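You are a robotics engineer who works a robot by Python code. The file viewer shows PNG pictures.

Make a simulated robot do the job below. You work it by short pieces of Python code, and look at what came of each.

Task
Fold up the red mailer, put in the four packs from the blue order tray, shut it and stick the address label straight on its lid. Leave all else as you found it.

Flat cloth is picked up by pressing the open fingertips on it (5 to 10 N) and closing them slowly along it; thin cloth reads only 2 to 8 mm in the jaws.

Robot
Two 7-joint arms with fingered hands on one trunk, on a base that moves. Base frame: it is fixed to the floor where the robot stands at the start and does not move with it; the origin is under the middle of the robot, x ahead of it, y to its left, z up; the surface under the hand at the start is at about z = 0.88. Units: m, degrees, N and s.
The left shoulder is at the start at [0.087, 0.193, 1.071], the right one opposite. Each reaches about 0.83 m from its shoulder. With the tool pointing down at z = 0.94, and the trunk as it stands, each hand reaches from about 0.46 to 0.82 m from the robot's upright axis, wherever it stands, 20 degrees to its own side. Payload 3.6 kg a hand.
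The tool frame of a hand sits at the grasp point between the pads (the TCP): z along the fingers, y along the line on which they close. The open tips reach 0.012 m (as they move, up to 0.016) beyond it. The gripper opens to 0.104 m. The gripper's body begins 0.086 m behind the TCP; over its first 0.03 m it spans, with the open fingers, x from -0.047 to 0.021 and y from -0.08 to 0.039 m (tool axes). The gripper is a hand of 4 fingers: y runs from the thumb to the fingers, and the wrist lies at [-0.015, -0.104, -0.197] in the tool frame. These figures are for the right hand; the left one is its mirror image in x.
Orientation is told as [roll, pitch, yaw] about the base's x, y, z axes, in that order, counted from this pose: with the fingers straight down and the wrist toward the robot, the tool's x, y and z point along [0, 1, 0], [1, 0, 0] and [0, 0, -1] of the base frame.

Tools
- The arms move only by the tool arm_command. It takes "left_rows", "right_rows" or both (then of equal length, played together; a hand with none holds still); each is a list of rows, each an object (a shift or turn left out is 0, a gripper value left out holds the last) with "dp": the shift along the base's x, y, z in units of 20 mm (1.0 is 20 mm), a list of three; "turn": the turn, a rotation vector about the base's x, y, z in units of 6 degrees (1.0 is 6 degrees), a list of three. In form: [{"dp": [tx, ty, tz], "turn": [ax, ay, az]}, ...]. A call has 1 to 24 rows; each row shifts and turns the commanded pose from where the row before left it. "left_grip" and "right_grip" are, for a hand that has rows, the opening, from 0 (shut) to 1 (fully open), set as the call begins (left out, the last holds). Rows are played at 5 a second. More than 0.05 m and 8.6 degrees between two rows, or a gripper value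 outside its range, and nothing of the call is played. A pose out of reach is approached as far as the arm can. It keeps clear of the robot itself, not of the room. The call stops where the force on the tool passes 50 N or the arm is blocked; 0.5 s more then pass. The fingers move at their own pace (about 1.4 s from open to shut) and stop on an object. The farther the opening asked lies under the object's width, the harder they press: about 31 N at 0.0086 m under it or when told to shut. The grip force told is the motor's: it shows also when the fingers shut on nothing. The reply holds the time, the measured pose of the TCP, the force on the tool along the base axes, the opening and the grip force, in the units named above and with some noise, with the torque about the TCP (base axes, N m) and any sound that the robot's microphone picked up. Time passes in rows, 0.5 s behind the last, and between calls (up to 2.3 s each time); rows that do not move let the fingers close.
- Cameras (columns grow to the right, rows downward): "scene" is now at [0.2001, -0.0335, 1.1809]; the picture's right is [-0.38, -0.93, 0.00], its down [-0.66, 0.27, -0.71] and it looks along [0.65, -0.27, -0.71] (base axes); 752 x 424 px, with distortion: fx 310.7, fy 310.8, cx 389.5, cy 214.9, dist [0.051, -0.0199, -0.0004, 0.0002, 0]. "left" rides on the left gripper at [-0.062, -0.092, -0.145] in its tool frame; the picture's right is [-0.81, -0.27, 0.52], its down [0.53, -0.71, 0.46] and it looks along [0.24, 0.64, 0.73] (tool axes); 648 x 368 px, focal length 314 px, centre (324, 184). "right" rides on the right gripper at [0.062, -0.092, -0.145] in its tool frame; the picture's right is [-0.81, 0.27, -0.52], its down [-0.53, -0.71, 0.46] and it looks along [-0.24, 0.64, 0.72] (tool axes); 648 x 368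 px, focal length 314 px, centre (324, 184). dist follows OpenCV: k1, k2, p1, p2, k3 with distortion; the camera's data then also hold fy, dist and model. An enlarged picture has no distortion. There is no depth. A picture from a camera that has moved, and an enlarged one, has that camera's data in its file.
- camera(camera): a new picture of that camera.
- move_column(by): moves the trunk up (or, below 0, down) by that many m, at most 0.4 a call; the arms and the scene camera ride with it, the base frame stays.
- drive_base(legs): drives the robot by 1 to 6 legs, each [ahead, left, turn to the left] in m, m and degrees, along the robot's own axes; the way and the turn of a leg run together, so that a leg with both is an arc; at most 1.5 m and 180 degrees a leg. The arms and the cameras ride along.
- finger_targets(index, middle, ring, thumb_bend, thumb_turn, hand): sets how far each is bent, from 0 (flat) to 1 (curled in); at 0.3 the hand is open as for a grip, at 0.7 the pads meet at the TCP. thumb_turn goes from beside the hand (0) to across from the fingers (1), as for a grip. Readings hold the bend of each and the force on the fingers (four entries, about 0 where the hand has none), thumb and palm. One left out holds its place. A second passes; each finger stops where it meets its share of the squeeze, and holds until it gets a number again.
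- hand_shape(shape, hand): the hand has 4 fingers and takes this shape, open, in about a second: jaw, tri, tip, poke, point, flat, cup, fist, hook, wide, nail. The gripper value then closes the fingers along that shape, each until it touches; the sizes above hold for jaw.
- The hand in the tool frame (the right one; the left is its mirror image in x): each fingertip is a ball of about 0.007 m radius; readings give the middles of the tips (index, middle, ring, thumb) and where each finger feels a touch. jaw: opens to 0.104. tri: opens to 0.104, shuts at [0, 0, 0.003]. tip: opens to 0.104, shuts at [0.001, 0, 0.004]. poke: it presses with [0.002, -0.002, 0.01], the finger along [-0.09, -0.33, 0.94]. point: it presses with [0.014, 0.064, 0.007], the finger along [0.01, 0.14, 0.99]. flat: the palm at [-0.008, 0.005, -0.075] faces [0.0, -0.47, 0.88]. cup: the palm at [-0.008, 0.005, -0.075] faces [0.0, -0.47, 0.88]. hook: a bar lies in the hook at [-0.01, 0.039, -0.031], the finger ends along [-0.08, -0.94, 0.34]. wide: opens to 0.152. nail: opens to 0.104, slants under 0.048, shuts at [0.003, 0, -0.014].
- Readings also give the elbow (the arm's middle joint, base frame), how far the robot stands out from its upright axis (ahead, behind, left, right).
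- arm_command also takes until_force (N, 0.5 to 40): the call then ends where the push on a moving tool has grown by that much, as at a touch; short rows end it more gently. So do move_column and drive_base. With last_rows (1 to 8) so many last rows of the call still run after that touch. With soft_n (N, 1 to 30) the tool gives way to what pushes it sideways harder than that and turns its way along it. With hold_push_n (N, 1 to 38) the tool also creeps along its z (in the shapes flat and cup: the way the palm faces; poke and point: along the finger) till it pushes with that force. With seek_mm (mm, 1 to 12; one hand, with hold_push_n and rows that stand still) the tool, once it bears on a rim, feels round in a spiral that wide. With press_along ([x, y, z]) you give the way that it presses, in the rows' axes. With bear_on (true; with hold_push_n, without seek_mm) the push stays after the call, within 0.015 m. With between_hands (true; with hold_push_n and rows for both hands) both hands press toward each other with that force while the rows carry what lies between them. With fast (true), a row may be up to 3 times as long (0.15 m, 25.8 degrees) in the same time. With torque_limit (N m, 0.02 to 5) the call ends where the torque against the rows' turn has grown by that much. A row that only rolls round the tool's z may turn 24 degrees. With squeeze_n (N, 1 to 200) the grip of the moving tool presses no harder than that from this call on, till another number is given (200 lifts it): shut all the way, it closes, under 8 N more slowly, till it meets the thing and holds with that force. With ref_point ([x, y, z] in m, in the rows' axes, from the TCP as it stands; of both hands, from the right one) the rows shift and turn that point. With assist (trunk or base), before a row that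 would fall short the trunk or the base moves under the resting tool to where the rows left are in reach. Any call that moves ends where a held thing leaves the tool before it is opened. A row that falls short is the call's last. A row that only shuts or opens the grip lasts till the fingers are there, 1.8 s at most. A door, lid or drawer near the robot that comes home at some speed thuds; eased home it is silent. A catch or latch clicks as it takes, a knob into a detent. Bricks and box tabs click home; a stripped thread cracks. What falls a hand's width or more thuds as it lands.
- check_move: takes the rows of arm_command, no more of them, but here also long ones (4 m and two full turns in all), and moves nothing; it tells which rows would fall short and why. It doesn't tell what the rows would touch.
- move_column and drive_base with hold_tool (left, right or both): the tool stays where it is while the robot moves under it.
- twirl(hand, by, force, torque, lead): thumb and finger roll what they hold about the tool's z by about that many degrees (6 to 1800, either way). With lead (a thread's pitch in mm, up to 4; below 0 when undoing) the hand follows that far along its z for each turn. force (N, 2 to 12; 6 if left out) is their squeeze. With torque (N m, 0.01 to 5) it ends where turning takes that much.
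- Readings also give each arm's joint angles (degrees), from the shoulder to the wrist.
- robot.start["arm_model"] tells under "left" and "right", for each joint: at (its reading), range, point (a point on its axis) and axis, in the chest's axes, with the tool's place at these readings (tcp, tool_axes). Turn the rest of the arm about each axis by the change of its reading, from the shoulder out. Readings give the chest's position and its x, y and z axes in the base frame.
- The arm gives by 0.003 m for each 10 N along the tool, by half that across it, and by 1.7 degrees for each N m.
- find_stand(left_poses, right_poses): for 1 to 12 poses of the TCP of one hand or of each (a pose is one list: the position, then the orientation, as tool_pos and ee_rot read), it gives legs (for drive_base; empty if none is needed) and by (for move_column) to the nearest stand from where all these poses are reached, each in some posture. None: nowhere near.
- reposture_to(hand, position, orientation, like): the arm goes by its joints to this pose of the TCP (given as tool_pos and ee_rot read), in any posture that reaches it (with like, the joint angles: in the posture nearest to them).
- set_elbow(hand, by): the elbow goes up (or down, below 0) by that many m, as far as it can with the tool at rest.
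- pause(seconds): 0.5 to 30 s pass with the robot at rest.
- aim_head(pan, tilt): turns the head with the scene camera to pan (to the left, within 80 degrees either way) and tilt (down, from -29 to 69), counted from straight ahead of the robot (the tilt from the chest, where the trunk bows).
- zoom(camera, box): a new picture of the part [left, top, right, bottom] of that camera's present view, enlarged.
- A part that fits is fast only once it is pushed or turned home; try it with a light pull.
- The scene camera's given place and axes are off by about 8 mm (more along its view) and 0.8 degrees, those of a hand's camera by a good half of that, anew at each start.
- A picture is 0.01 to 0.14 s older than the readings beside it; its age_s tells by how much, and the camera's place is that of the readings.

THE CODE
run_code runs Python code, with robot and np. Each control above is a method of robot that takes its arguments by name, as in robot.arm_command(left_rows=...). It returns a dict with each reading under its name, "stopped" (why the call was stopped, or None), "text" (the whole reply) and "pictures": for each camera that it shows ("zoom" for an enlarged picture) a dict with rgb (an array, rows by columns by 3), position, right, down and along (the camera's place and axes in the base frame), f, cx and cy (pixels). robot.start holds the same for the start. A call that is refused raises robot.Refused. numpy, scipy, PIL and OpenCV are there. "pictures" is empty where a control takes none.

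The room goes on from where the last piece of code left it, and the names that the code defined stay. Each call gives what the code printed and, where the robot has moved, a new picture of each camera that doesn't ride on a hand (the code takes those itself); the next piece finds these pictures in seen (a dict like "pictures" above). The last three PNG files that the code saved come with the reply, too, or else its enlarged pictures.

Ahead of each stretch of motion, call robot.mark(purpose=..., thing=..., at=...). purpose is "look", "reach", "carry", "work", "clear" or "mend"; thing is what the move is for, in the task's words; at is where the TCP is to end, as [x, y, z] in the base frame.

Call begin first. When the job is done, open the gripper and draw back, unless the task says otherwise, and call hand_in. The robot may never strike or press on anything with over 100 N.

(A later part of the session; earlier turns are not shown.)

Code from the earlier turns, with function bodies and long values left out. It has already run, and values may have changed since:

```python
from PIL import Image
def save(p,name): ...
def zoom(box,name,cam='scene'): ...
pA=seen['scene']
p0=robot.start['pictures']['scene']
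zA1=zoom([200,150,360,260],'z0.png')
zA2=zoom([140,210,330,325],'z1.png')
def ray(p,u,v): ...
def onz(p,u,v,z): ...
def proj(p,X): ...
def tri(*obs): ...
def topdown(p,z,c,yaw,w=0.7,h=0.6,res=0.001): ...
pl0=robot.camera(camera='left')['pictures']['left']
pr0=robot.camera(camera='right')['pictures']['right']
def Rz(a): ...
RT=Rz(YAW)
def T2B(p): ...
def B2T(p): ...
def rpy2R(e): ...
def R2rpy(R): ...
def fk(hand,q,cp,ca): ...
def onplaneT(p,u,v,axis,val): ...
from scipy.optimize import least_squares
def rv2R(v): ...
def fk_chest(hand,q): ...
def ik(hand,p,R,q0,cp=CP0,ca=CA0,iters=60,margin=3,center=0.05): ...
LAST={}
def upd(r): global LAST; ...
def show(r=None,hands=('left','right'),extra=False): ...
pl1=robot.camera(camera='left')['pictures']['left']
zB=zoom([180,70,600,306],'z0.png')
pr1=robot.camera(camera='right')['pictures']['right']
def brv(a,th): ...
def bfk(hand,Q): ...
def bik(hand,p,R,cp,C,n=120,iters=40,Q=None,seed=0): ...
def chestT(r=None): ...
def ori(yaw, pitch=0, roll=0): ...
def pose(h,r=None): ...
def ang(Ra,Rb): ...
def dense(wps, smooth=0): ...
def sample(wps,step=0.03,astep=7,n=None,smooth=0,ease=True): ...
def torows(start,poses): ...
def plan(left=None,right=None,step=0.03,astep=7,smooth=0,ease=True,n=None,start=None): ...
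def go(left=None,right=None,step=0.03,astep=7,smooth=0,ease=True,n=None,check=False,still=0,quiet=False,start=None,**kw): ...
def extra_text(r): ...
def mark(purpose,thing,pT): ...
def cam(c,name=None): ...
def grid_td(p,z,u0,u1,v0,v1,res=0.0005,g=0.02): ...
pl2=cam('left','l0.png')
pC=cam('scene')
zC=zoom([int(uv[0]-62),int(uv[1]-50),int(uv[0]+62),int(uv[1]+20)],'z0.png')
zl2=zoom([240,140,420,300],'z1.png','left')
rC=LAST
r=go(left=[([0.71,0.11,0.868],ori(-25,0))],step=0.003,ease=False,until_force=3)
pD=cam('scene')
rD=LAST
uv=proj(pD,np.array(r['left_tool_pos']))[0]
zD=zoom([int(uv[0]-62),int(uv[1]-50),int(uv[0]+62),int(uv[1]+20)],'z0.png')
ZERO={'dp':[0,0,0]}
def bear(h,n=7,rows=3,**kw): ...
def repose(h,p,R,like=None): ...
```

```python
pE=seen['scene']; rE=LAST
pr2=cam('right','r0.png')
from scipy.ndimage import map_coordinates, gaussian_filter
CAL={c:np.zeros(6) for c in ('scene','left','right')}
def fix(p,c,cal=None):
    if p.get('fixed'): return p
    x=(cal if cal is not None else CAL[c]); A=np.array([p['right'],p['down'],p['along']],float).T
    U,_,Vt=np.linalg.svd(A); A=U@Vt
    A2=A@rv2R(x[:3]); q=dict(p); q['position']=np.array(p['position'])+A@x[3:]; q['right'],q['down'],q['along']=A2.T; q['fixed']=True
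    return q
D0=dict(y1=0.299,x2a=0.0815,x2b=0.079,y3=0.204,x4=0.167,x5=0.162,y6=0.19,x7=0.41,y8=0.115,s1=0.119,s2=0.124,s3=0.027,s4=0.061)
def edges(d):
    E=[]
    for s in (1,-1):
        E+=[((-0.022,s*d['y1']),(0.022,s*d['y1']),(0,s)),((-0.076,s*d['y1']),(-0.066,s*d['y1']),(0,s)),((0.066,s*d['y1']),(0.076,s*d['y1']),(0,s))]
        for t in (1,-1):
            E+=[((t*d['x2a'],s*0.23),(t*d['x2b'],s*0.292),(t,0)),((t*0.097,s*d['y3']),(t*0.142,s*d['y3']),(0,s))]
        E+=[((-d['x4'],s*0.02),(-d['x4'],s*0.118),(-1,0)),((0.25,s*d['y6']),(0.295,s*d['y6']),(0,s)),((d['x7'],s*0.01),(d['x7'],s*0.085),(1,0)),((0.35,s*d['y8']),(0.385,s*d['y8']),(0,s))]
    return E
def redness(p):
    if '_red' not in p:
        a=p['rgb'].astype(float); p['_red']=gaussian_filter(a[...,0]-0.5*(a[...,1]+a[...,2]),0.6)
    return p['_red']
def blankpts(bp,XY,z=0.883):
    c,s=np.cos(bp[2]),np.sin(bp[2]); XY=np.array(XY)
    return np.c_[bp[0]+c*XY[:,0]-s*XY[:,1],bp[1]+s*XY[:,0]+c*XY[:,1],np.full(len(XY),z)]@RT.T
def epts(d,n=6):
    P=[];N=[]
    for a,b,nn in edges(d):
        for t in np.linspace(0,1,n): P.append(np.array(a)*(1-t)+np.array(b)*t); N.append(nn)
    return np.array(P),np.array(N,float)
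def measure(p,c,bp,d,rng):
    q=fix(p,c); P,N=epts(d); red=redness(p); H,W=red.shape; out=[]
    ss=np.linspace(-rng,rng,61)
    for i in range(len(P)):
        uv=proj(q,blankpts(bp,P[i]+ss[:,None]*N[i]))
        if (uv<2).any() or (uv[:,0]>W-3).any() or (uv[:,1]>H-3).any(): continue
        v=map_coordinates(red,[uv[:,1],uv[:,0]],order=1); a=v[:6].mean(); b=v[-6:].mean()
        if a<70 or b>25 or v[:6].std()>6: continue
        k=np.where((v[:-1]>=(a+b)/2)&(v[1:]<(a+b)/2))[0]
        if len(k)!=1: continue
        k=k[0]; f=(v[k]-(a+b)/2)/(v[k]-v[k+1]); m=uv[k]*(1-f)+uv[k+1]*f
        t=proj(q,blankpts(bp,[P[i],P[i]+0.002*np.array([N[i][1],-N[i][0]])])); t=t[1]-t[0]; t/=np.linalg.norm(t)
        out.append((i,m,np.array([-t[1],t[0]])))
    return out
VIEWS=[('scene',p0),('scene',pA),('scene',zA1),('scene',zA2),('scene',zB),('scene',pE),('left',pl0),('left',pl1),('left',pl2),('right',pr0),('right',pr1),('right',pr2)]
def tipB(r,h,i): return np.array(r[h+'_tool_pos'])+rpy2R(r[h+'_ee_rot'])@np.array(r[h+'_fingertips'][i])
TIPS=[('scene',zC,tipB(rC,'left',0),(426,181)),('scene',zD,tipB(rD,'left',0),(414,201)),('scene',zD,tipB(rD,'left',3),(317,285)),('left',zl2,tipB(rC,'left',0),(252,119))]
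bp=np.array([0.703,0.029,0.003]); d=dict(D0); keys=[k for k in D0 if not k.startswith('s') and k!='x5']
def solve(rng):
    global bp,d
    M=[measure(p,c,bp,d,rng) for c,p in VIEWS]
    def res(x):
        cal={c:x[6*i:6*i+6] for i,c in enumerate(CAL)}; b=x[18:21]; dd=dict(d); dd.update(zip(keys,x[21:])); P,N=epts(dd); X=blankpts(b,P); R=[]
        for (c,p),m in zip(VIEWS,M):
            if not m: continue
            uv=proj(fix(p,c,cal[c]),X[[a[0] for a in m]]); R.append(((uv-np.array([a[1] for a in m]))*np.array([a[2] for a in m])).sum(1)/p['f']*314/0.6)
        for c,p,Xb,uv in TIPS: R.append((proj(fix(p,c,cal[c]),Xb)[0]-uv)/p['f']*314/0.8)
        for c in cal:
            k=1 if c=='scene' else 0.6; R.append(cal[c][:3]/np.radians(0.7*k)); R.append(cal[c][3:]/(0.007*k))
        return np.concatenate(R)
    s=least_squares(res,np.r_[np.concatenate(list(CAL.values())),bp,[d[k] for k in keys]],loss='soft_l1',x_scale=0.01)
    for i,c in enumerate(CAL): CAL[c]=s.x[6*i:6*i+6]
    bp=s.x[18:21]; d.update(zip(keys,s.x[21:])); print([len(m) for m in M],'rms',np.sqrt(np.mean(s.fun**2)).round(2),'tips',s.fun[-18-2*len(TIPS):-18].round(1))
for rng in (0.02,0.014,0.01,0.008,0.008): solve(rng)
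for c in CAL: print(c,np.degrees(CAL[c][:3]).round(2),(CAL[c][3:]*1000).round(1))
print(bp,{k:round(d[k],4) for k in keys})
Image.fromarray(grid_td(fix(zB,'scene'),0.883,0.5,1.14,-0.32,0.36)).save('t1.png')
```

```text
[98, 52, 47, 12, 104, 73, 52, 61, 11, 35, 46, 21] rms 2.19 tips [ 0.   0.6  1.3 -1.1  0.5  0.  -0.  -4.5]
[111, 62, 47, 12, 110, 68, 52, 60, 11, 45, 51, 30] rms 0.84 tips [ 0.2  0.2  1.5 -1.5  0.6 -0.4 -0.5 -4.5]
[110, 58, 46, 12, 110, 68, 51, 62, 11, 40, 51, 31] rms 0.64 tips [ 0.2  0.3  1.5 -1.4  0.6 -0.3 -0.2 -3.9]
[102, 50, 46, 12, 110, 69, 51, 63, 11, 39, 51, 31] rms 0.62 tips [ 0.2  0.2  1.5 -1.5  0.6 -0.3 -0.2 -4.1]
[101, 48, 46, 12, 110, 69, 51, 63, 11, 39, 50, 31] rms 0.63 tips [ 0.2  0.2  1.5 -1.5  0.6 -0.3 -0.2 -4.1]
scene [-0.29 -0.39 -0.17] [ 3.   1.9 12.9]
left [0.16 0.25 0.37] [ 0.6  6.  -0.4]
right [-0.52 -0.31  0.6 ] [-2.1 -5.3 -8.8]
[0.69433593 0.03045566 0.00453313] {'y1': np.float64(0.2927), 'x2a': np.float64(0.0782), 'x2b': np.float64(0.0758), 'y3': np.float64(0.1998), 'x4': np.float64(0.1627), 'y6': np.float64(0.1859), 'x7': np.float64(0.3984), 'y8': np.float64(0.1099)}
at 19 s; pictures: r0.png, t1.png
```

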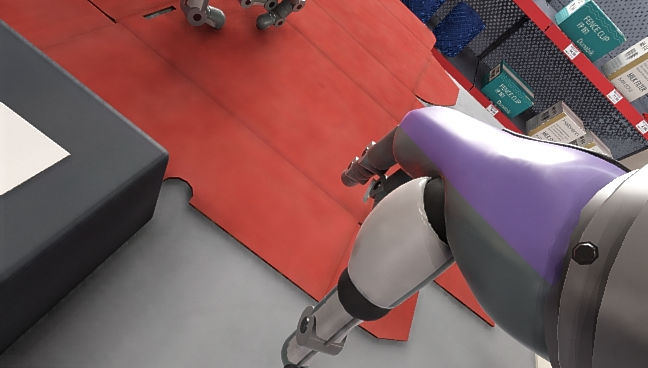

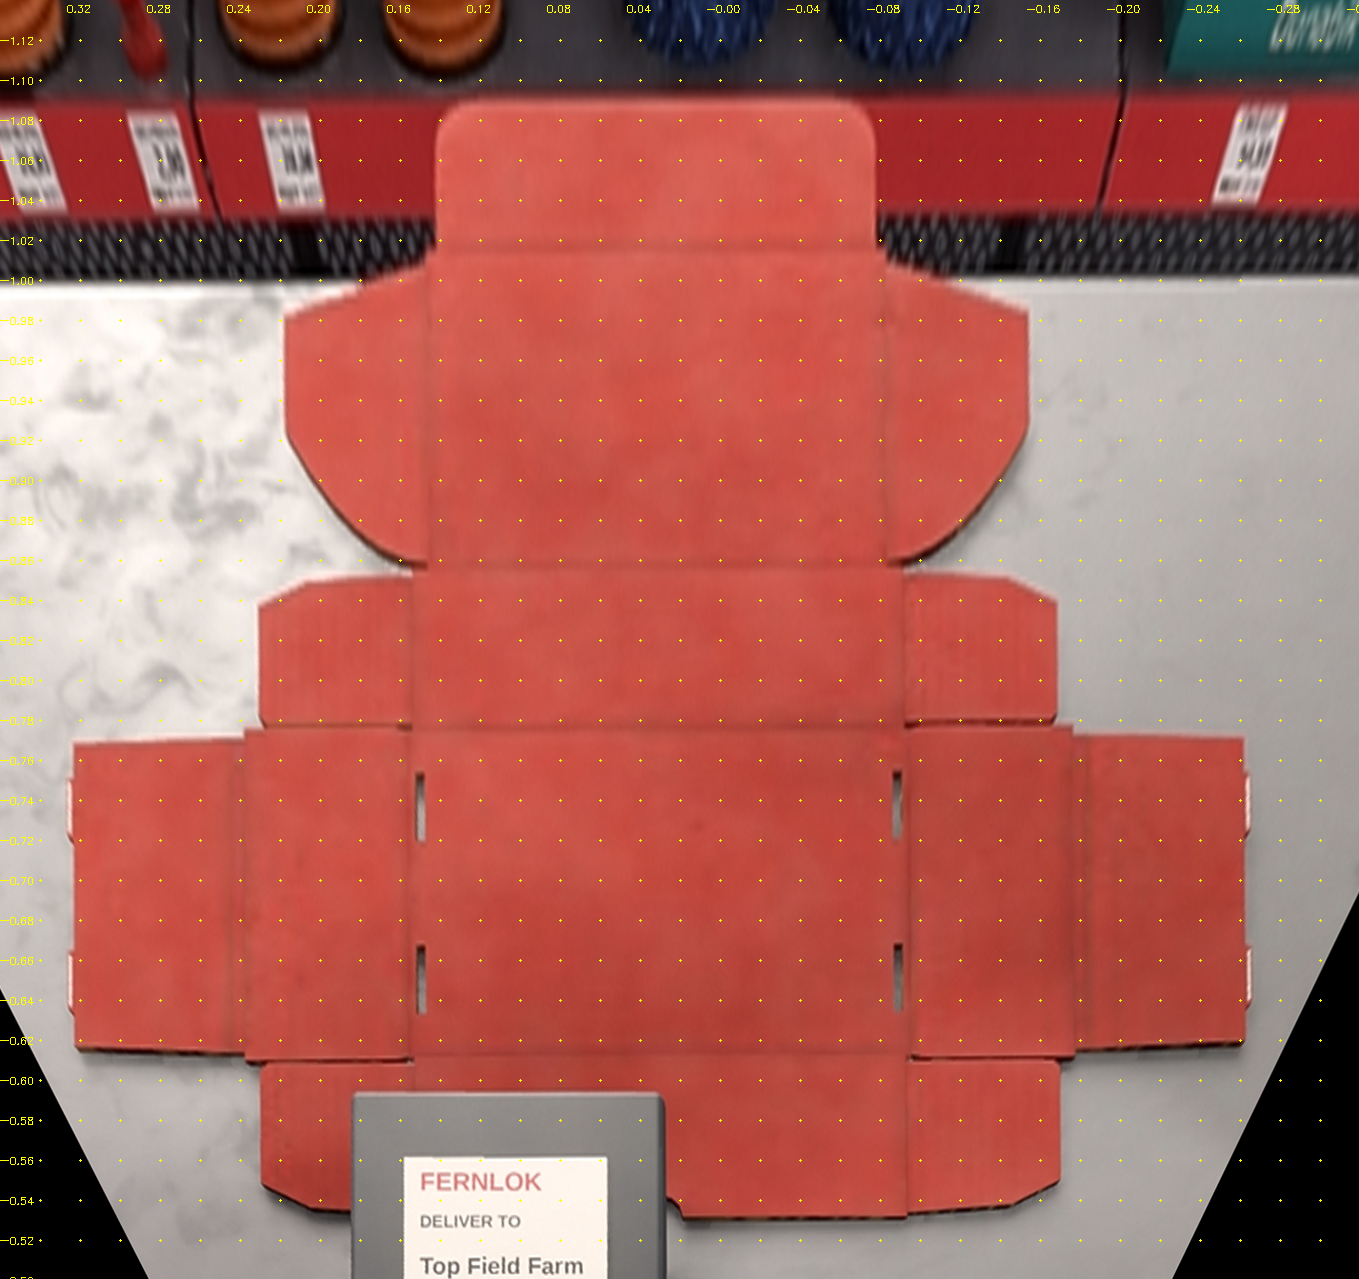

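```python
def toTool(r,h,X): return rpy2R(r[h+'_ee_rot']).T@(X-np.array(r[h+'_tool_pos']))
def ontoolx(p,c,r,h,u,v,x):
    o,dd=ray(fix(p,c),u,v); R=rpy2R(r[h+'_ee_rot']); o=toTool(r,h,o); dd=R.T@dd; return o+dd*(x-o[0])/dd[0]
X,e=tri((fix(zC,'scene'),288,288),(fix(pl2,'left'),340,303)); print('thumb DIP disc',toTool(rC,'left',X),e)
X,e=tri((fix(zC,'scene'),476,150),(fix(zl2,'left'),249,60)); print('index DIP disc',toTool(rC,'left',X),e)
X,e=tri((fix(zC,'scene'),422,212),(fix(zl2,'left'),267,139)); print('index nail',toTool(rC,'left',X),e)
print('thumb nail',ontoolx(zC,'scene',rC,'left',330,296,-0.004))
zr=zoom([165,0,315,60],'z0.png','right')
uv=proj(fix(pE,'scene'),np.array(LAST['left_tool_pos']))[0]
zE=zoom([int(uv[0]-40),int(uv[1]-35),int(uv[0]+40),int(uv[1]+15)],'z1.png')
```

```text
thumb DIP disc [-0.00762972 -0.04888351 -0.02075427] [0.0006, 0.0006]
index DIP disc [-0.00833481  0.03963298 -0.01823803] [0.0014, 0.0014]
index nail [-0.00092182  0.02230492 -0.00665584] [0.0008, 0.0008]
thumb nail [-0.004      -0.02688381 -0.00667574]
at 19 s; pictures: z0.png, z1.png
```

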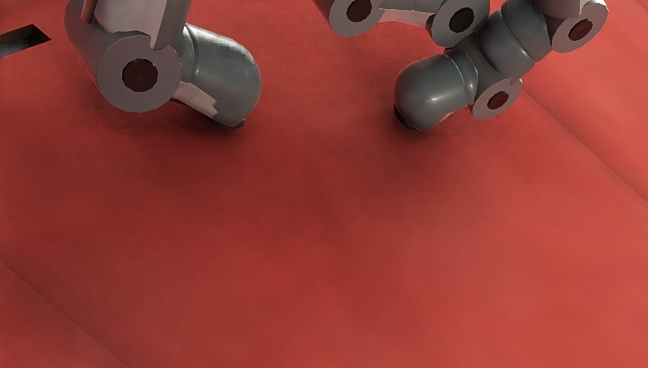

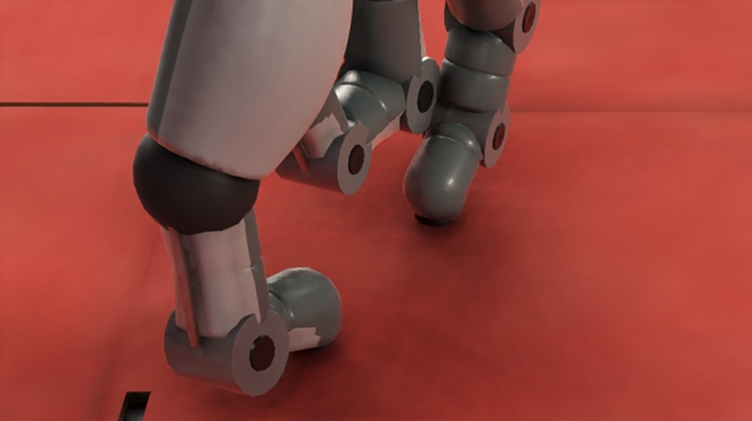

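```python
def at(pt,R,tip): return (np.array(pt,float)-R@np.array(tip,float),R)
def tipT(h,i,r=None):
    r=r or LAST; p,R=pose(h,r); return p+R@np.array(r[h+'_fingertips'][i])
Rf=ori(8,-6); TH=[0.002,-0.028,-0.0148]
mark("reach","red mailer front wall",at([0.518,-0.06,0.888],Rf,TH)[0])
go(right=[at([0.518,-0.06,0.902],Rf,TH)],right_grip=0.40,step=0.008,still=1); show(extra=True,hands=['right'])
print(tipT('right',3),tipT('right',0))
TH=LAST['right_fingertips'][3]
go(right=[at([0.518,-0.06,0.884],Rf,TH)],step=0.003,ease=False,until_force=2,quiet=True); show(extra=True,hands=['right'])
print(tipT('right',3),tipT('right',0))
pr3=cam('right','r0.png'); zoom([230,190,400,330],'z0.png','right')
```

```text
t 20.8 stopped: None
  right T [ 0.5473 -0.0573  0.8898] rpyT [-0.2 -6.2  8.4] F [-0.5 -0.  -0.3] w 0.0422 nail ff [0.0, 0.1, 0.0, 0.0, 0.0, 0.0] q [126, 46, -93, 129, 48, -78, 79]
  * left_still pressing with 7
  * left_touch [[-0.0058, 0.0215, -0.007], None, None, None]
  * right joints allow a turn about the tool's z of [100.0, -230.0]
  > left_still pressing with: 7
  > left_touch: [[-0.0058, 0.0215, -0.007], -, -, -]
  > right joints allow a turn about the tool's z of: [100.0, -230.0]
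t 20.8 stopped: None
  right T [ 0.5473 -0.0573  0.8898] rpyT [-0.2 -6.2  8.4] F [-0.5 -0.  -0.3] w 0.0422 nail ff [0.0, 0.1, 0.0, 0.0, 0.0, 0.0] q [126, 46, -93, 129, 48, -78, 79]
    bend [0.63, 0.93, 0.95, 0.42, 1.0] tips [[0.0008, 0.0274, -0.0148], [-0.0085, -0.0043, -0.0467], [-0.0249, -0.0075, -0.0544], [0.0006, -0.0299, -0.0147]]
  * left_still pressing with 7
  * left_touch [[-0.0058, 0.0215, -0.007], None, None, None]
  * right joints allow a turn about the tool's z of [100.0, -230.0]
[ 0.51626894 -0.0612731   0.90118267] [ 0.57258281 -0.05275487  0.90746975]
t 22.8 stopped: stopped in row 6 (right hand): the force on the tool changed by as much as was asked; the commanded pose now lies on the row's line, as far along as the tool got
  right T [ 0.5496 -0.056   0.877 ] rpyT [ 0.3 -6.2  7.8] F [ 0.  -0.6  0.2] w 0.0422 nail ff [0.1, 0.0, 0.0, 0.1, 0.4, 0.0] q [124, 46, -94, 128, 46, -77, 80]
    bend [0.63, 0.93, 0.95, 0.42, 1.0] tips [[0.0008, 0.0274, -0.0148], [-0.0085, -0.0043, -0.0467], [-0.0249, -0.0075, -0.0544], [0.0006, -0.0299, -0.0147]]
  * left_still pressing with 7
  * left_touch [[-0.0047, 0.0223, -0.0063], None, None, None]
  * right_touch [None, None, None, [-0.0029, -0.0316, -0.0082]]
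  * right joints allow a turn about the tool's z of [100.0, -230.0]
  * stopped in row 6 (right hand) the force on the tool changed by as much as was asked; the commanded pose now lies on the row's line, as far along as the tool got
[ 0.51850248 -0.05972195  0.88838776] [ 0.5749024  -0.05179478  0.89467658]
at 23 s; pictures: scene, r0.png, z0.png
```

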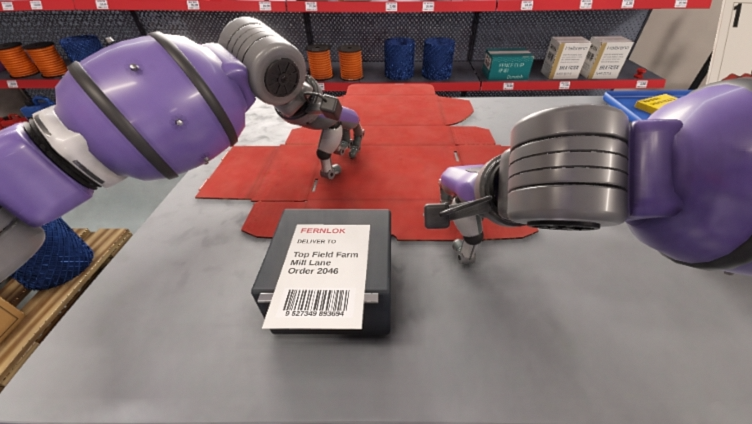

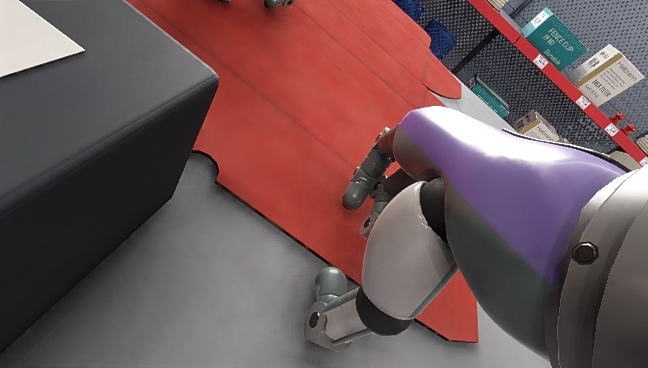

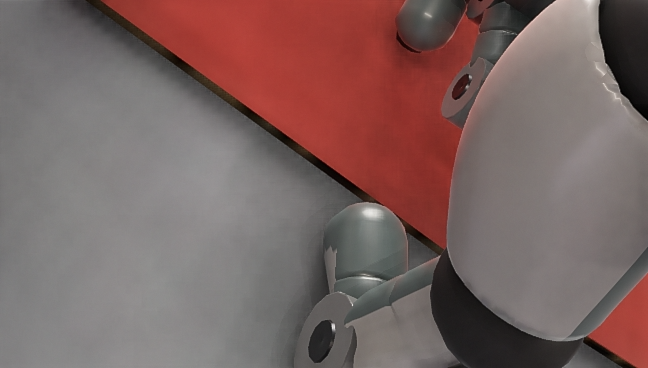

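```python
TH=LAST['right_fingertips'][3]
mark("work","red mailer front wall, get under its edge",at([0.536,-0.06,0.888],Rf,TH)[0])
go(right=[at([0.521,-0.06,0.8878],Rf,TH),at([0.534,-0.06,0.8878],Rf,TH)],step=0.003,ease=False,until_force=6,quiet=True); show(extra=True)
print(tipT('right',3),tipT('right',0))
pr3=cam('right','r0.png'); zoom([230,190,400,330],'z0.png','right')
```

```text
t 24.3 stopped: None
  left T [0.7088 0.1099 0.8754] rpyT [ -0.1  -0.6 -24.7] F [1.8 0.5 7.4] w 0.0362 nail ff [7.3, 0.1, 0.0, 0.1, 0.0, 0.0] q [111, 30, -70, 79, 62, -66, 22]
    bend [0.67, 0.93, 0.95, 0.45, 1.0] tips [[-0.0015, 0.0249, -0.0134], [0.0086, -0.0037, -0.0471], [0.0254, -0.0066, -0.0556], [-0.0022, -0.028, -0.0154]]
  right T [ 0.5635 -0.0573  0.8756] rpyT [-0.2 -5.5  7.8] F [-4.7 -1.9  1.8] w 0.0427 nail ff [0.0, 0.0, 0.0, 0.1, 5.1, 0.1] q [124, 45, -93, 124, 47, -76, 78]
    bend [0.63, 0.93, 0.95, 0.41, 1.0] tips [[0.0008, 0.0274, -0.0148], [-0.0085, -0.0043, -0.0467], [-0.0249, -0.0075, -0.0544], [0.0006, -0.0299, -0.0147]]
  * left_still pressing with 7
  * left_touch [[-0.0043, 0.0208, -0.0057], None, None, None]
  * right_touch [None, None, None, [-0.0026, -0.0264, -0.0066]]
  * right joints allow a turn about the tool's z of [100.0, -220.0]
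[ 0.53256247 -0.06090851  0.88736436] [ 0.58903434 -0.05297061  0.89295517]
at 24 s; pictures: scene, r0.png, z0.png
```

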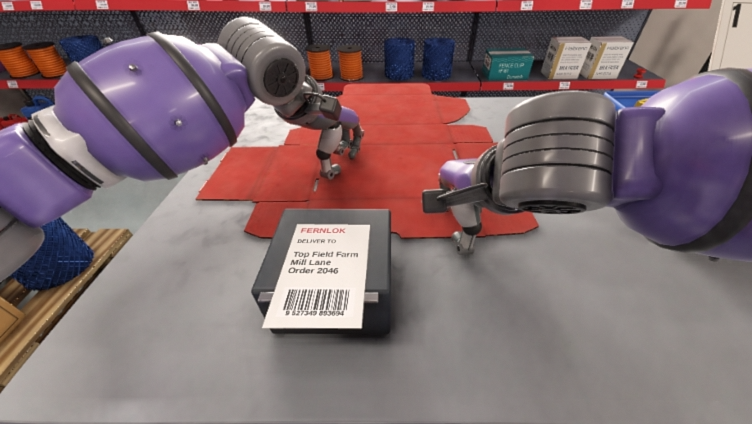

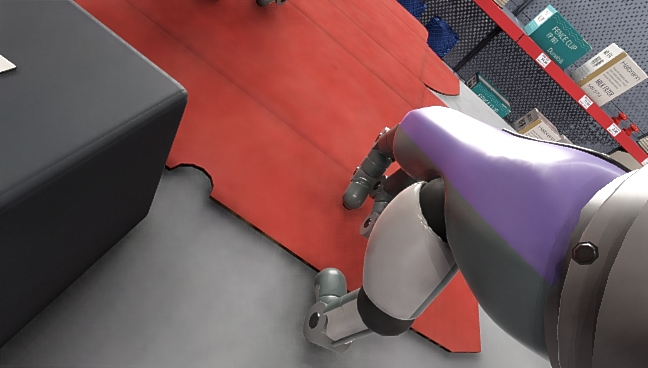

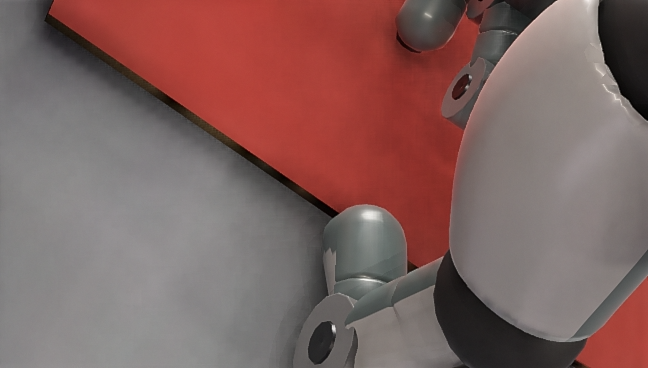

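```python
mark("work","red mailer front wall, lift its edge",at([0.535,-0.06,0.905],Rf,TH)[0])
p,R=pose('right')
arc=[(p+np.array([h*h/0.162,0,h]),R) for h in (0.003,0.006,0.009,0.012,0.015,0.018)]
r=upd(robot.arm_command(right_rows=torows((p,R),arc),hold_push_n=4,press_along=list(T2B([1,0,0])))); show(extra=True)
print(tipT('right',3),tipT('right',0))
pr3=cam('right','r0.png'); zoom([230,190,400,330],'z0.png','right')
```

```text
t 26.0 stopped: None
  left T [0.7079 0.1109 0.8763] rpyT [ -0.1  -0.3 -24.9] F [-0.8  1.6  8. ] w 0.0363 nail ff [6.0, 0.0, 0.1, 0.0, 2.0, 0.1] q [111, 30, -70, 79, 62, -66, 22]
    bend [0.67, 0.93, 0.95, 0.46, 1.0] tips [[-0.0015, 0.0249, -0.0134], [0.0086, -0.0037, -0.0471], [0.0254, -0.0066, -0.0556], [-0.0019, -0.0269, -0.0152]]
  right T [ 0.5701 -0.0555  0.8931] rpyT [-0.2 -5.7  7.9] F [ 1.1 -0.4 -1.3] w 0.0422 nail ff [0.1, 0.1, 0.0, 0.0, 0.0, 0.0] q [126, 45, -92, 123, 50, -76, 76]
    bend [0.63, 0.93, 0.95, 0.42, 1.0] tips [[0.0008, 0.0274, -0.0148], [-0.0085, -0.0043, -0.0467], [-0.0249, -0.0075, -0.0544], [0.0016, -0.0275, -0.0145]]
  * left_still pressing with 7
  * left_touch [[-0.0052, 0.0222, -0.0069], None, None, [-0.0007, -0.0253, -0.0072]]
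  * right joints allow a turn about the tool's z of [110.0, -220.0]
[ 0.54137462 -0.05781874  0.90479137] [ 0.59556474 -0.05110584  0.91054532]
at 26 s; pictures: scene, r0.png, z0.png
```

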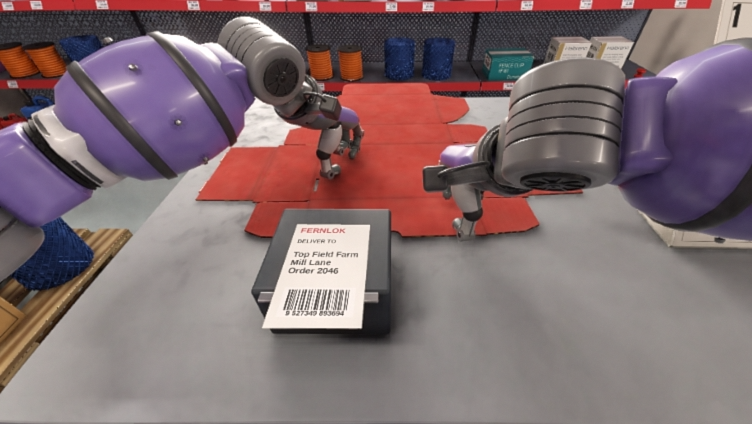

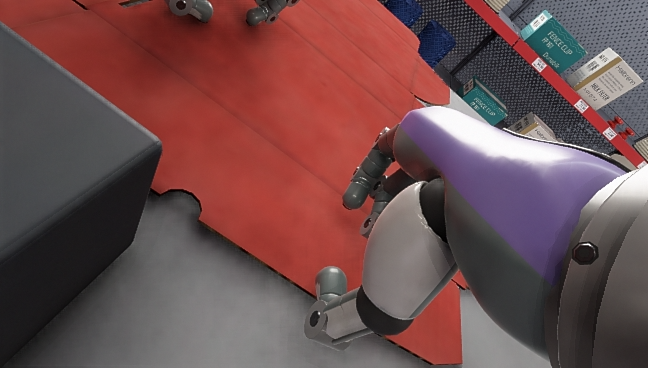

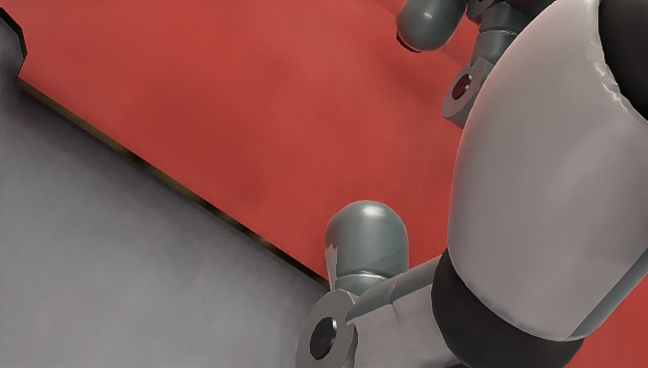

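```python
def fitblank(views,b0,rngs=(0.014,0.008,0.006),use=None):
    b=np.array(b0,float)
    for rng in rngs:
        M=[measure(p,c,b,d,rng) for c,p in views]; P,N=epts(d)
        if use is not None: M=[[a for a in m if use(P[a[0]])] for m in M]
        def res(x):
            X=blankpts(x,P); R=[]
            for (c,p),m in zip(views,M):
                if m: R.append(((proj(fix(p,c),X[[a[0] for a in m]])-np.array([a[1] for a in m]))*np.array([a[2] for a in m])).sum(1)/p['f']*314/0.6)
            return np.concatenate(R)
        s=least_squares(res,b,loss='soft_l1',x_scale=0.01); b=s.x
    print('blank',b[:2].round(4),'yaw',np.degrees(b[2]).round(2),[len(m) for m in M],'rms',np.sqrt(np.mean(s.fun**2)).round(2)); return b
zF=zoom([180,70,600,306],'z1.png'); pl4=cam('left','l0.png')
bp2=fitblank([('scene',zF),('right',pr3),('left',pl4)],[0.697,0.032,0.04])
def pT(p,c,u,v,z): return B2T(onz(fix(p,c),u,v,z))
X,e=tri((fix(pr3,'right'),199,221),(fix(seen['scene'],'scene'),402,236)); print(B2T(X),e)
print(B2T(blankpts(bp2,[[-0.1627,-0.01]])[0]))
zoom([385,205,485,255],'z0.png')
```

```text
blank [0.7014 0.0296] yaw 2.45 [66, 22, 1] rms 1.03
[0.53883855 0.01279416 0.88273142] [0.0008, 0.0008]
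[0.53929822 0.01262026 0.883     ]
at 26 s; pictures: z1.png, l0.png, z0.png
```

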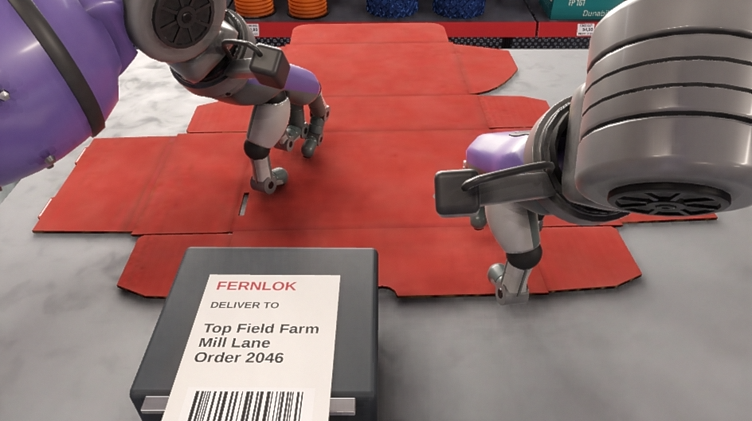

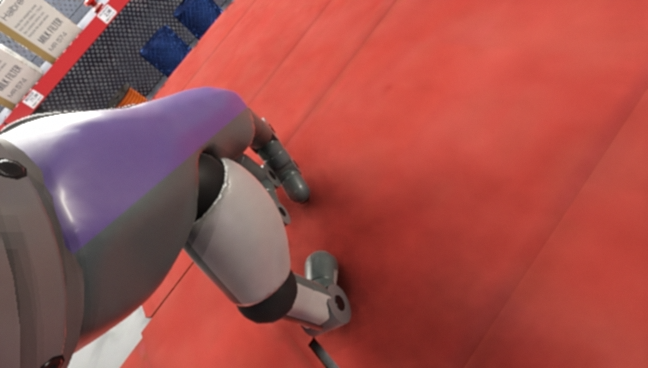

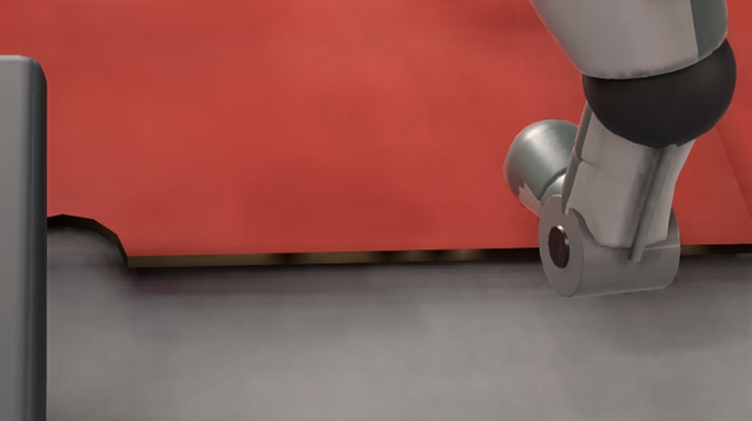

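```python
bp=bp2
mark("mend","red mailer front wall, second try under its edge",[0.556,-0.055,0.874])
bear('left',20,rows=8)
r=upd(robot.finger_targets(index=0.9,hand='right')); show(extra=True,hands=['right'])
Rf=ori(4,2); TH=[0.001,-0.0287,-0.0146]
go(right=[at([0.527,-0.055,0.898],Rf,TH),at([0.527,-0.055,0.893],Rf,TH)],step=0.008,quiet=True)
go(right=[at([0.527,-0.055,0.884],Rf,TH)],step=0.003,ease=False,until_force=3,quiet=True); show(extra=True)
print(tipT('right',3),tipT('right',0))
pr3=cam('right','r0.png'); zoom([230,190,400,330],'z0.png','right')
```

```text
t 27.9 stopped: None
  left T [0.7085 0.1086 0.8752] rpyT [ -0.2  -1.  -24.6] F [-1.1  2.  20.5] w 0.0363 nail ff [10.1, 0.1, 0.1, 0.1, 9.9, 0.0] q [111, 30, -70, 79, 62, -66, 23]
    bend [0.68, 0.93, 0.95, 0.46, 1.0] tips [[-0.0015, 0.0249, -0.0134], [0.0086, -0.0037, -0.0471], [0.0254, -0.0066, -0.0556], [-0.0009, -0.0262, -0.0153]]
  * left_mean force [-0.2, 2.88, 17.99]
  * left_still pressing with 20
  * left_touch [[-0.0048, 0.0215, -0.0064], None, None, [0.0019, -0.0272, -0.0076]]
  * right_mean force [-0.2, 0.04, 0.07]
  * left joints allow a turn about the tool's z of [60.0, -100.0]
t 29.9 stopped: None
  right T [ 0.5701 -0.0558  0.8935] rpyT [-0.3 -5.7  7.9] F [ 0.4 -0.6 -0.7] w 0.0118 fingers ff [0.0, 0.0, 0.0, 0.0, 0.0, 0.0] q [126, 45, -92, 123, 50, -76, 76]
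    bend [0.9, 0.93, 0.95, 0.42, 1.0] tips [[0.0055, -0.0158, -0.0389], [-0.0085, -0.0043, -0.0467], [-0.0249, -0.0075, -0.0544], [0.0016, -0.0275, -0.0145]]
  * left_mean force [-0.57, 3.22, 20.12]
  * left_still pressing with 20
  * left_touch [[-0.0054, 0.0223, -0.0072], None, None, [0.0008, -0.027, -0.0065]]
  * right_mean force [0.01, 0.03, -0.02]
t 32.5 stopped: stopped in row 4 (right hand): the force on the tool changed by as much as was asked; the commanded pose now lies on the row's line, as far along as the tool got
  left T [0.7083 0.1088 0.8755] rpyT [ -0.1  -0.7 -24.8] F [-2.2  4.2 19.6] w 0.0359 nail ff [11.1, 0.0, 0.0, 0.1, 9.0, 0.1] q [111, 30, -70, 79, 62, -66, 22]
    bend [0.67, 0.93, 0.95, 0.46, 1.0] tips [[-0.0015, 0.0249, -0.0134], [0.0086, -0.0037, -0.0471], [0.0254, -0.0066, -0.0556], [-0.0031, -0.0256, -0.0144]]
  right T [ 0.5554 -0.0533  0.8722] rpyT [0.1 2.  4. ] F [0.3 1.4 2.6] w 0.0119 fingers ff [0.1, 0.0, 0.1, 0.1, 1.1, 0.0] q [124, 42, -91, 120, 56, -80, 78]
    bend [0.9, 0.93, 0.95, 0.42, 1.0] tips [[0.0055, -0.0158, -0.0389], [-0.0085, -0.0043, -0.0467], [-0.0249, -0.0075, -0.0544], [0.0012, -0.0283, -0.0155]]
  * left_still pressing with 20
  * left_touch [[-0.0049, 0.0222, -0.0068], None, None, [0.0014, -0.0268, -0.0069]]
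  * right_touch [None, None, None, [-0.0022, -0.024, -0.0073]]
  * right joints allow a turn about the tool's z of [130.0, -220.0]
  * stopped in row 4 (right hand) the force on the tool changed by as much as was asked; the commanded pose now lies on the row's line, as far along as the tool got
[ 0.527653   -0.0540596   0.88868028] [ 0.54063277 -0.04888241  0.91163725]
at 33 s; pictures: scene, r0.png, z0.png
```

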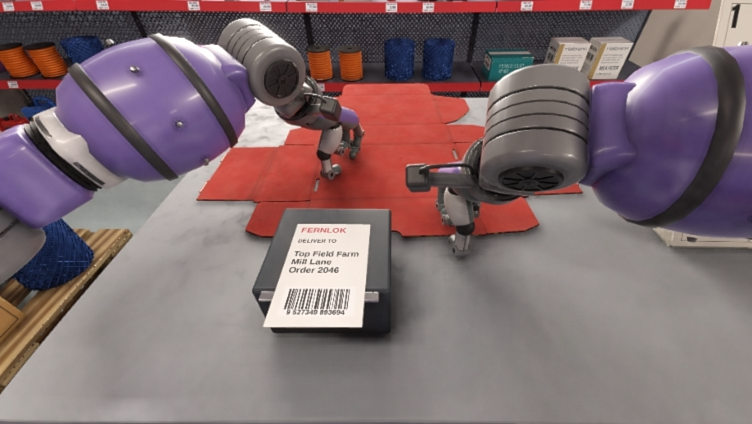

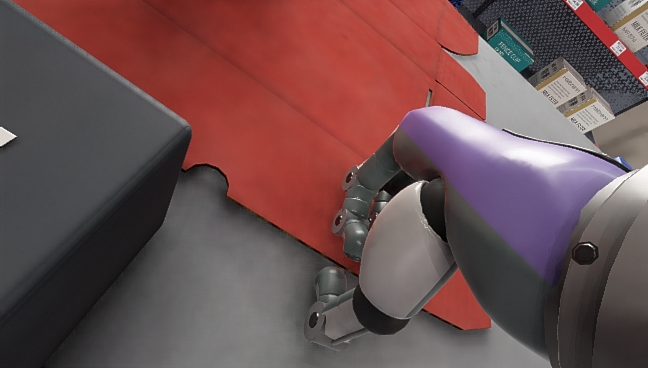

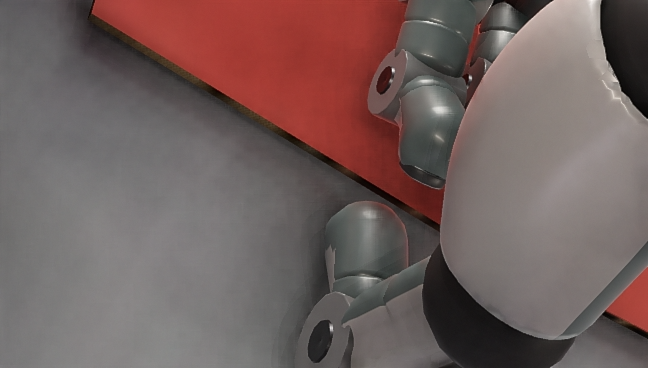

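```python
mark("work","red mailer front wall, get under its edge",[0.572,-0.053,0.872])
p,R=pose('right')
rows=torows((p,R),[(p+np.array([x,0,0]),R) for x in np.arange(1,8)*0.0026])
r=upd(robot.arm_command(right_rows=rows,hold_push_n=5,until_force=12,press_along=[0,0,-1])); show(extra=True)
print(tipT('right',3),tipT('right',0))
pr3=cam('right','r0.png'); zoom([230,190,400,330],'z0.png','right'); zoom([385,205,485,265],'z1.png')
```

```text
t 34.4 stopped: None
  left T [0.7083 0.1082 0.8749] rpyT [  0.1  -0.8 -24.8] F [-2.5  2.  17.9] w 0.0386 nail ff [3.2, 0.0, 0.0, 0.0, 8.4, 0.0] q [111, 30, -70, 79, 62, -66, 22]
    bend [0.68, 0.94, 0.96, 0.46, 1.0] tips [[-0.0018, 0.025, -0.0147], [0.0098, -0.0037, -0.0473], [0.0245, -0.0065, -0.0571], [-0.0004, -0.0246, -0.0159]]
  right T [ 0.5724 -0.0567  0.8732] rpyT [-0.  2.  4.] F [-5.8 -1.9  4.7] w 0.0135 fingers ff [0.0, 0.0, 0.1, 0.1, 16.5, 0.0] q [124, 41, -91, 116, 56, -79, 75]
    bend [0.9, 0.93, 0.95, 0.4, 1.0] tips [[0.0055, -0.0158, -0.0389], [-0.0085, -0.0043, -0.0467], [-0.0249, -0.0075, -0.0544], [-0.0004, -0.0302, -0.0146]]
  * left_still pressing with 20
  * left_touch [[-0.0048, 0.021, -0.0083], None, None, [0.0035, -0.0266, -0.0092]]
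  * right_touch [None, None, None, [-0.002, -0.0247, -0.0078]]
  * right joints allow a turn about the tool's z of [140.0, -210.0]
[ 0.54279691 -0.05921082  0.88884507] [ 0.55758751 -0.05226215  0.91262772]
at 35 s; pictures: scene, r0.png, z0.png, z1.png
```

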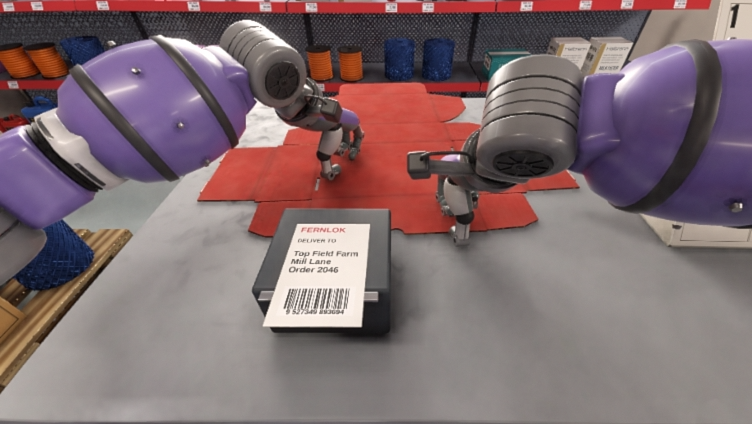

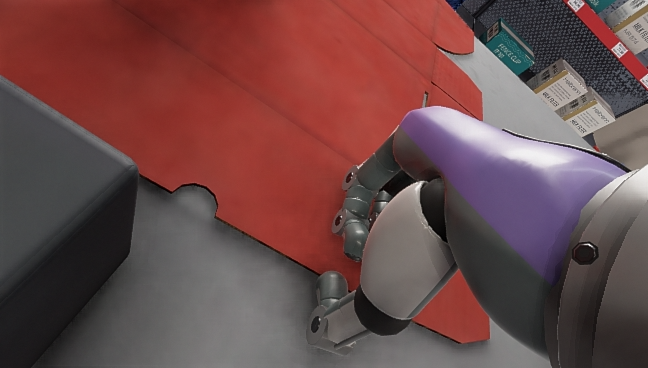

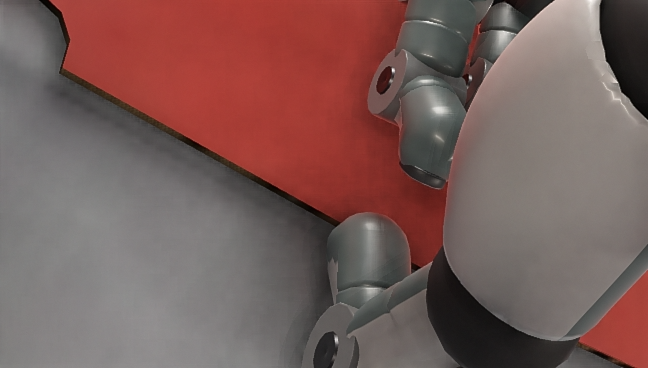

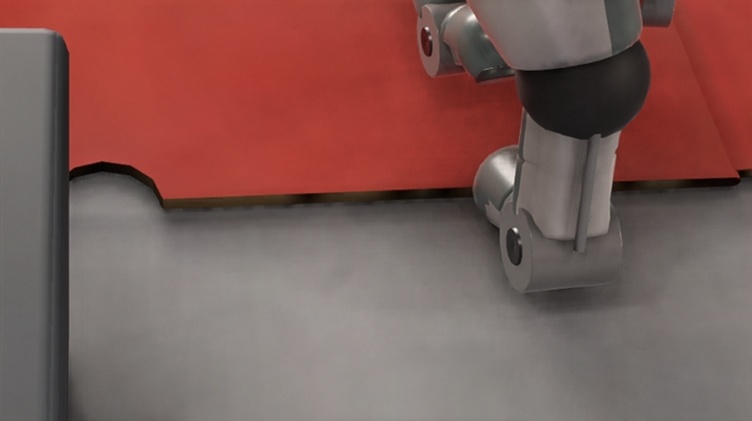

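```python
zF=zoom([180,70,600,306],'z1.png'); pl4=cam('left')
bp2=fitblank([('scene',zF),('right',pr3),('left',pl4)],[0.708,0.029,0.07])
print(B2T(blankpts(bp2,[[-0.1627,-0.08]])[0]),B2T(blankpts(bp2,[[-0.1627,-0.07]])[0]))
zz=zoom([300,255,370,300],'z0.png','right')
print(pT(zz,'right',130,100,0.883))
zoom([445,222,475,242],'z2.png')
r=upd(robot.pause(seconds=0.5)); show(extra=True)
```

```text
blank [0.7046 0.0298] yaw 3.53 [72, 18, 1] rms 1.07
[ 0.54716005 -0.06003779  0.883     ] [ 0.54654393 -0.05005679  0.883     ]
[ 0.5477243  -0.04678239  0.883     ]
t 35.0 stopped: None
  left T [0.7093 0.1084 0.8742] rpyT [ -0.   -0.7 -24.9] F [ 2.4 -0.2 19. ] w 0.0367 nail ff [6.0, 0.0, 0.0, 0.0, 14.1, 0.0] q [111, 29, -70, 78, 62, -66, 22]
    bend [0.7, 0.94, 0.95, 0.49, 1.0] tips [[-0.0017, 0.0231, -0.0166], [0.0098, -0.0037, -0.0473], [0.0253, -0.0074, -0.0561], [-0.0011, -0.0214, -0.0175]]
  right T [ 0.573  -0.0555  0.8727] rpyT [0.1 2.  3.9] F [-4.3 -1.4  4.8] w 0.0125 fingers ff [0.0, 0.0, 0.0, 0.0, 7.1, 0.0] q [124, 41, -91, 116, 56, -79, 75]
    bend [0.9, 0.93, 0.95, 0.41, 1.0] tips [[0.0055, -0.0158, -0.0389], [-0.0085, -0.0043, -0.0467], [-0.0249, -0.0075, -0.0544], [0.0001, -0.0294, -0.015]]
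  * left_mean force [-0.31, 0.73, 16.38]
  * left_still pressing with 20
  * left_touch [[-0.0056, 0.0196, -0.0088], None, None, [0.0024, -0.0223, -0.0094]]
  * right_mean force [-4.21, -0.09, 4.19]
  * right_touch [None, None, None, [-0.0029, -0.0239, -0.0079]]
at 35 s; pictures: scene, z1.png, z0.png, z2.png
```

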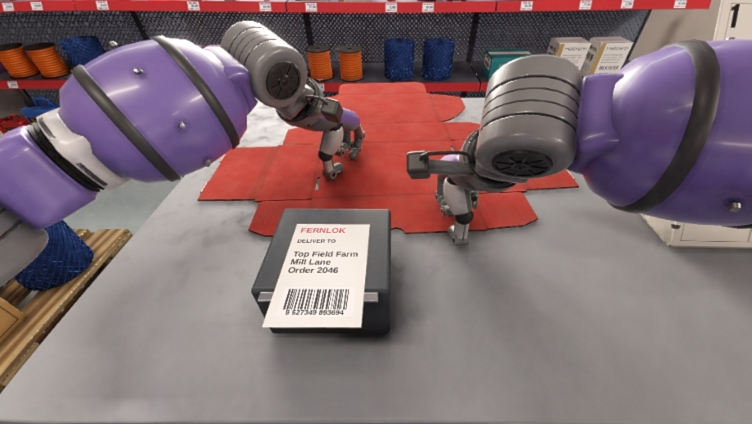

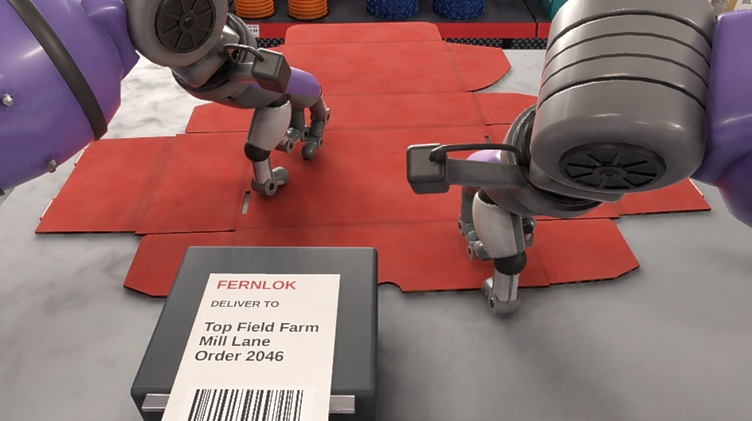

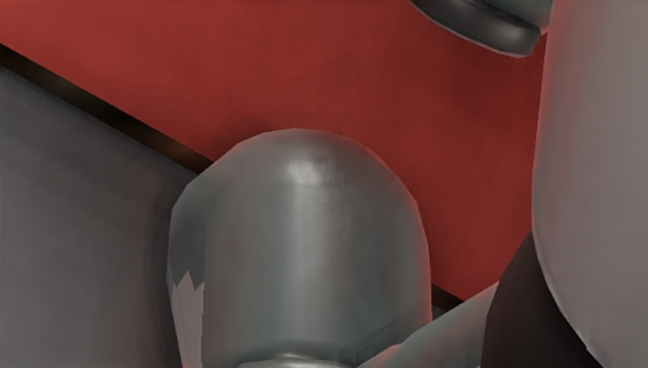

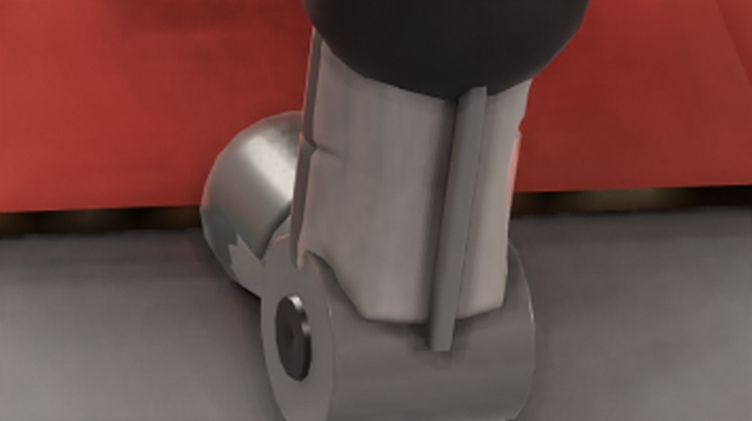

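```python
bp=bp2
mark("work","red mailer front wall, lift its edge",[0.574,-0.055,0.883])
p,R=pose('right')
arc=[(p+np.array([h*h/0.162+min(h,0.004)*0.2,0,h]),R) for h in (0.002,0.004,0.006,0.008,0.011)]
r=upd(robot.arm_command(right_rows=torows((p,R),arc))); show(extra=True)
print(tipT('right',3),tipT('right',0))
pr3=cam('right','r0.png'); zoom([230,190,400,330],'z0.png','right'); zoom([385,205,485,265],'z1.png')
```

```text
t 37.3 stopped: None
  left T [0.7101 0.1075 0.8768] rpyT [ -0.1  -0.7 -24.9] F [ 6.4 -1.2 20.1] w 0.0422 nail ff [7.0, 0.0, 0.0, 0.1, 13.1, 0.0] q [111, 29, -70, 78, 62, -66, 22]
    bend [0.64, 0.93, 0.95, 0.39, 1.0] tips [[-0.0011, 0.0263, -0.0141], [0.009, -0.0031, -0.0473], [0.0253, -0.0074, -0.0561], [-0.0027, -0.0298, -0.0154]]
  right T [ 0.5743 -0.0546  0.8807] rpyT [0.1 1.8 4. ] F [-0.3 -0.4 -0.1] w 0.0121 fingers ff [0.0, 0.0, 0.0, 0.1, 0.0, 0.0] q [125, 41, -90, 116, 57, -80, 74]
    bend [0.9, 0.93, 0.95, 0.42, 1.0] tips [[0.0055, -0.0158, -0.0389], [-0.0085, -0.0043, -0.0467], [-0.0249, -0.0075, -0.0544], [0.0009, -0.0286, -0.0155]]
  * left_still pressing with 20
  * left_touch [[-0.0055, 0.0239, -0.0057], None, None, [0.0003, -0.0248, -0.0062]]
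  * right joints allow a turn about the tool's z of [140.0, -210.0]
[ 0.54623123 -0.05573781  0.89709225] [ 0.55940919 -0.05024603  0.92008663]
at 37 s; pictures: scene, r0.png, z0.png, z1.png
```

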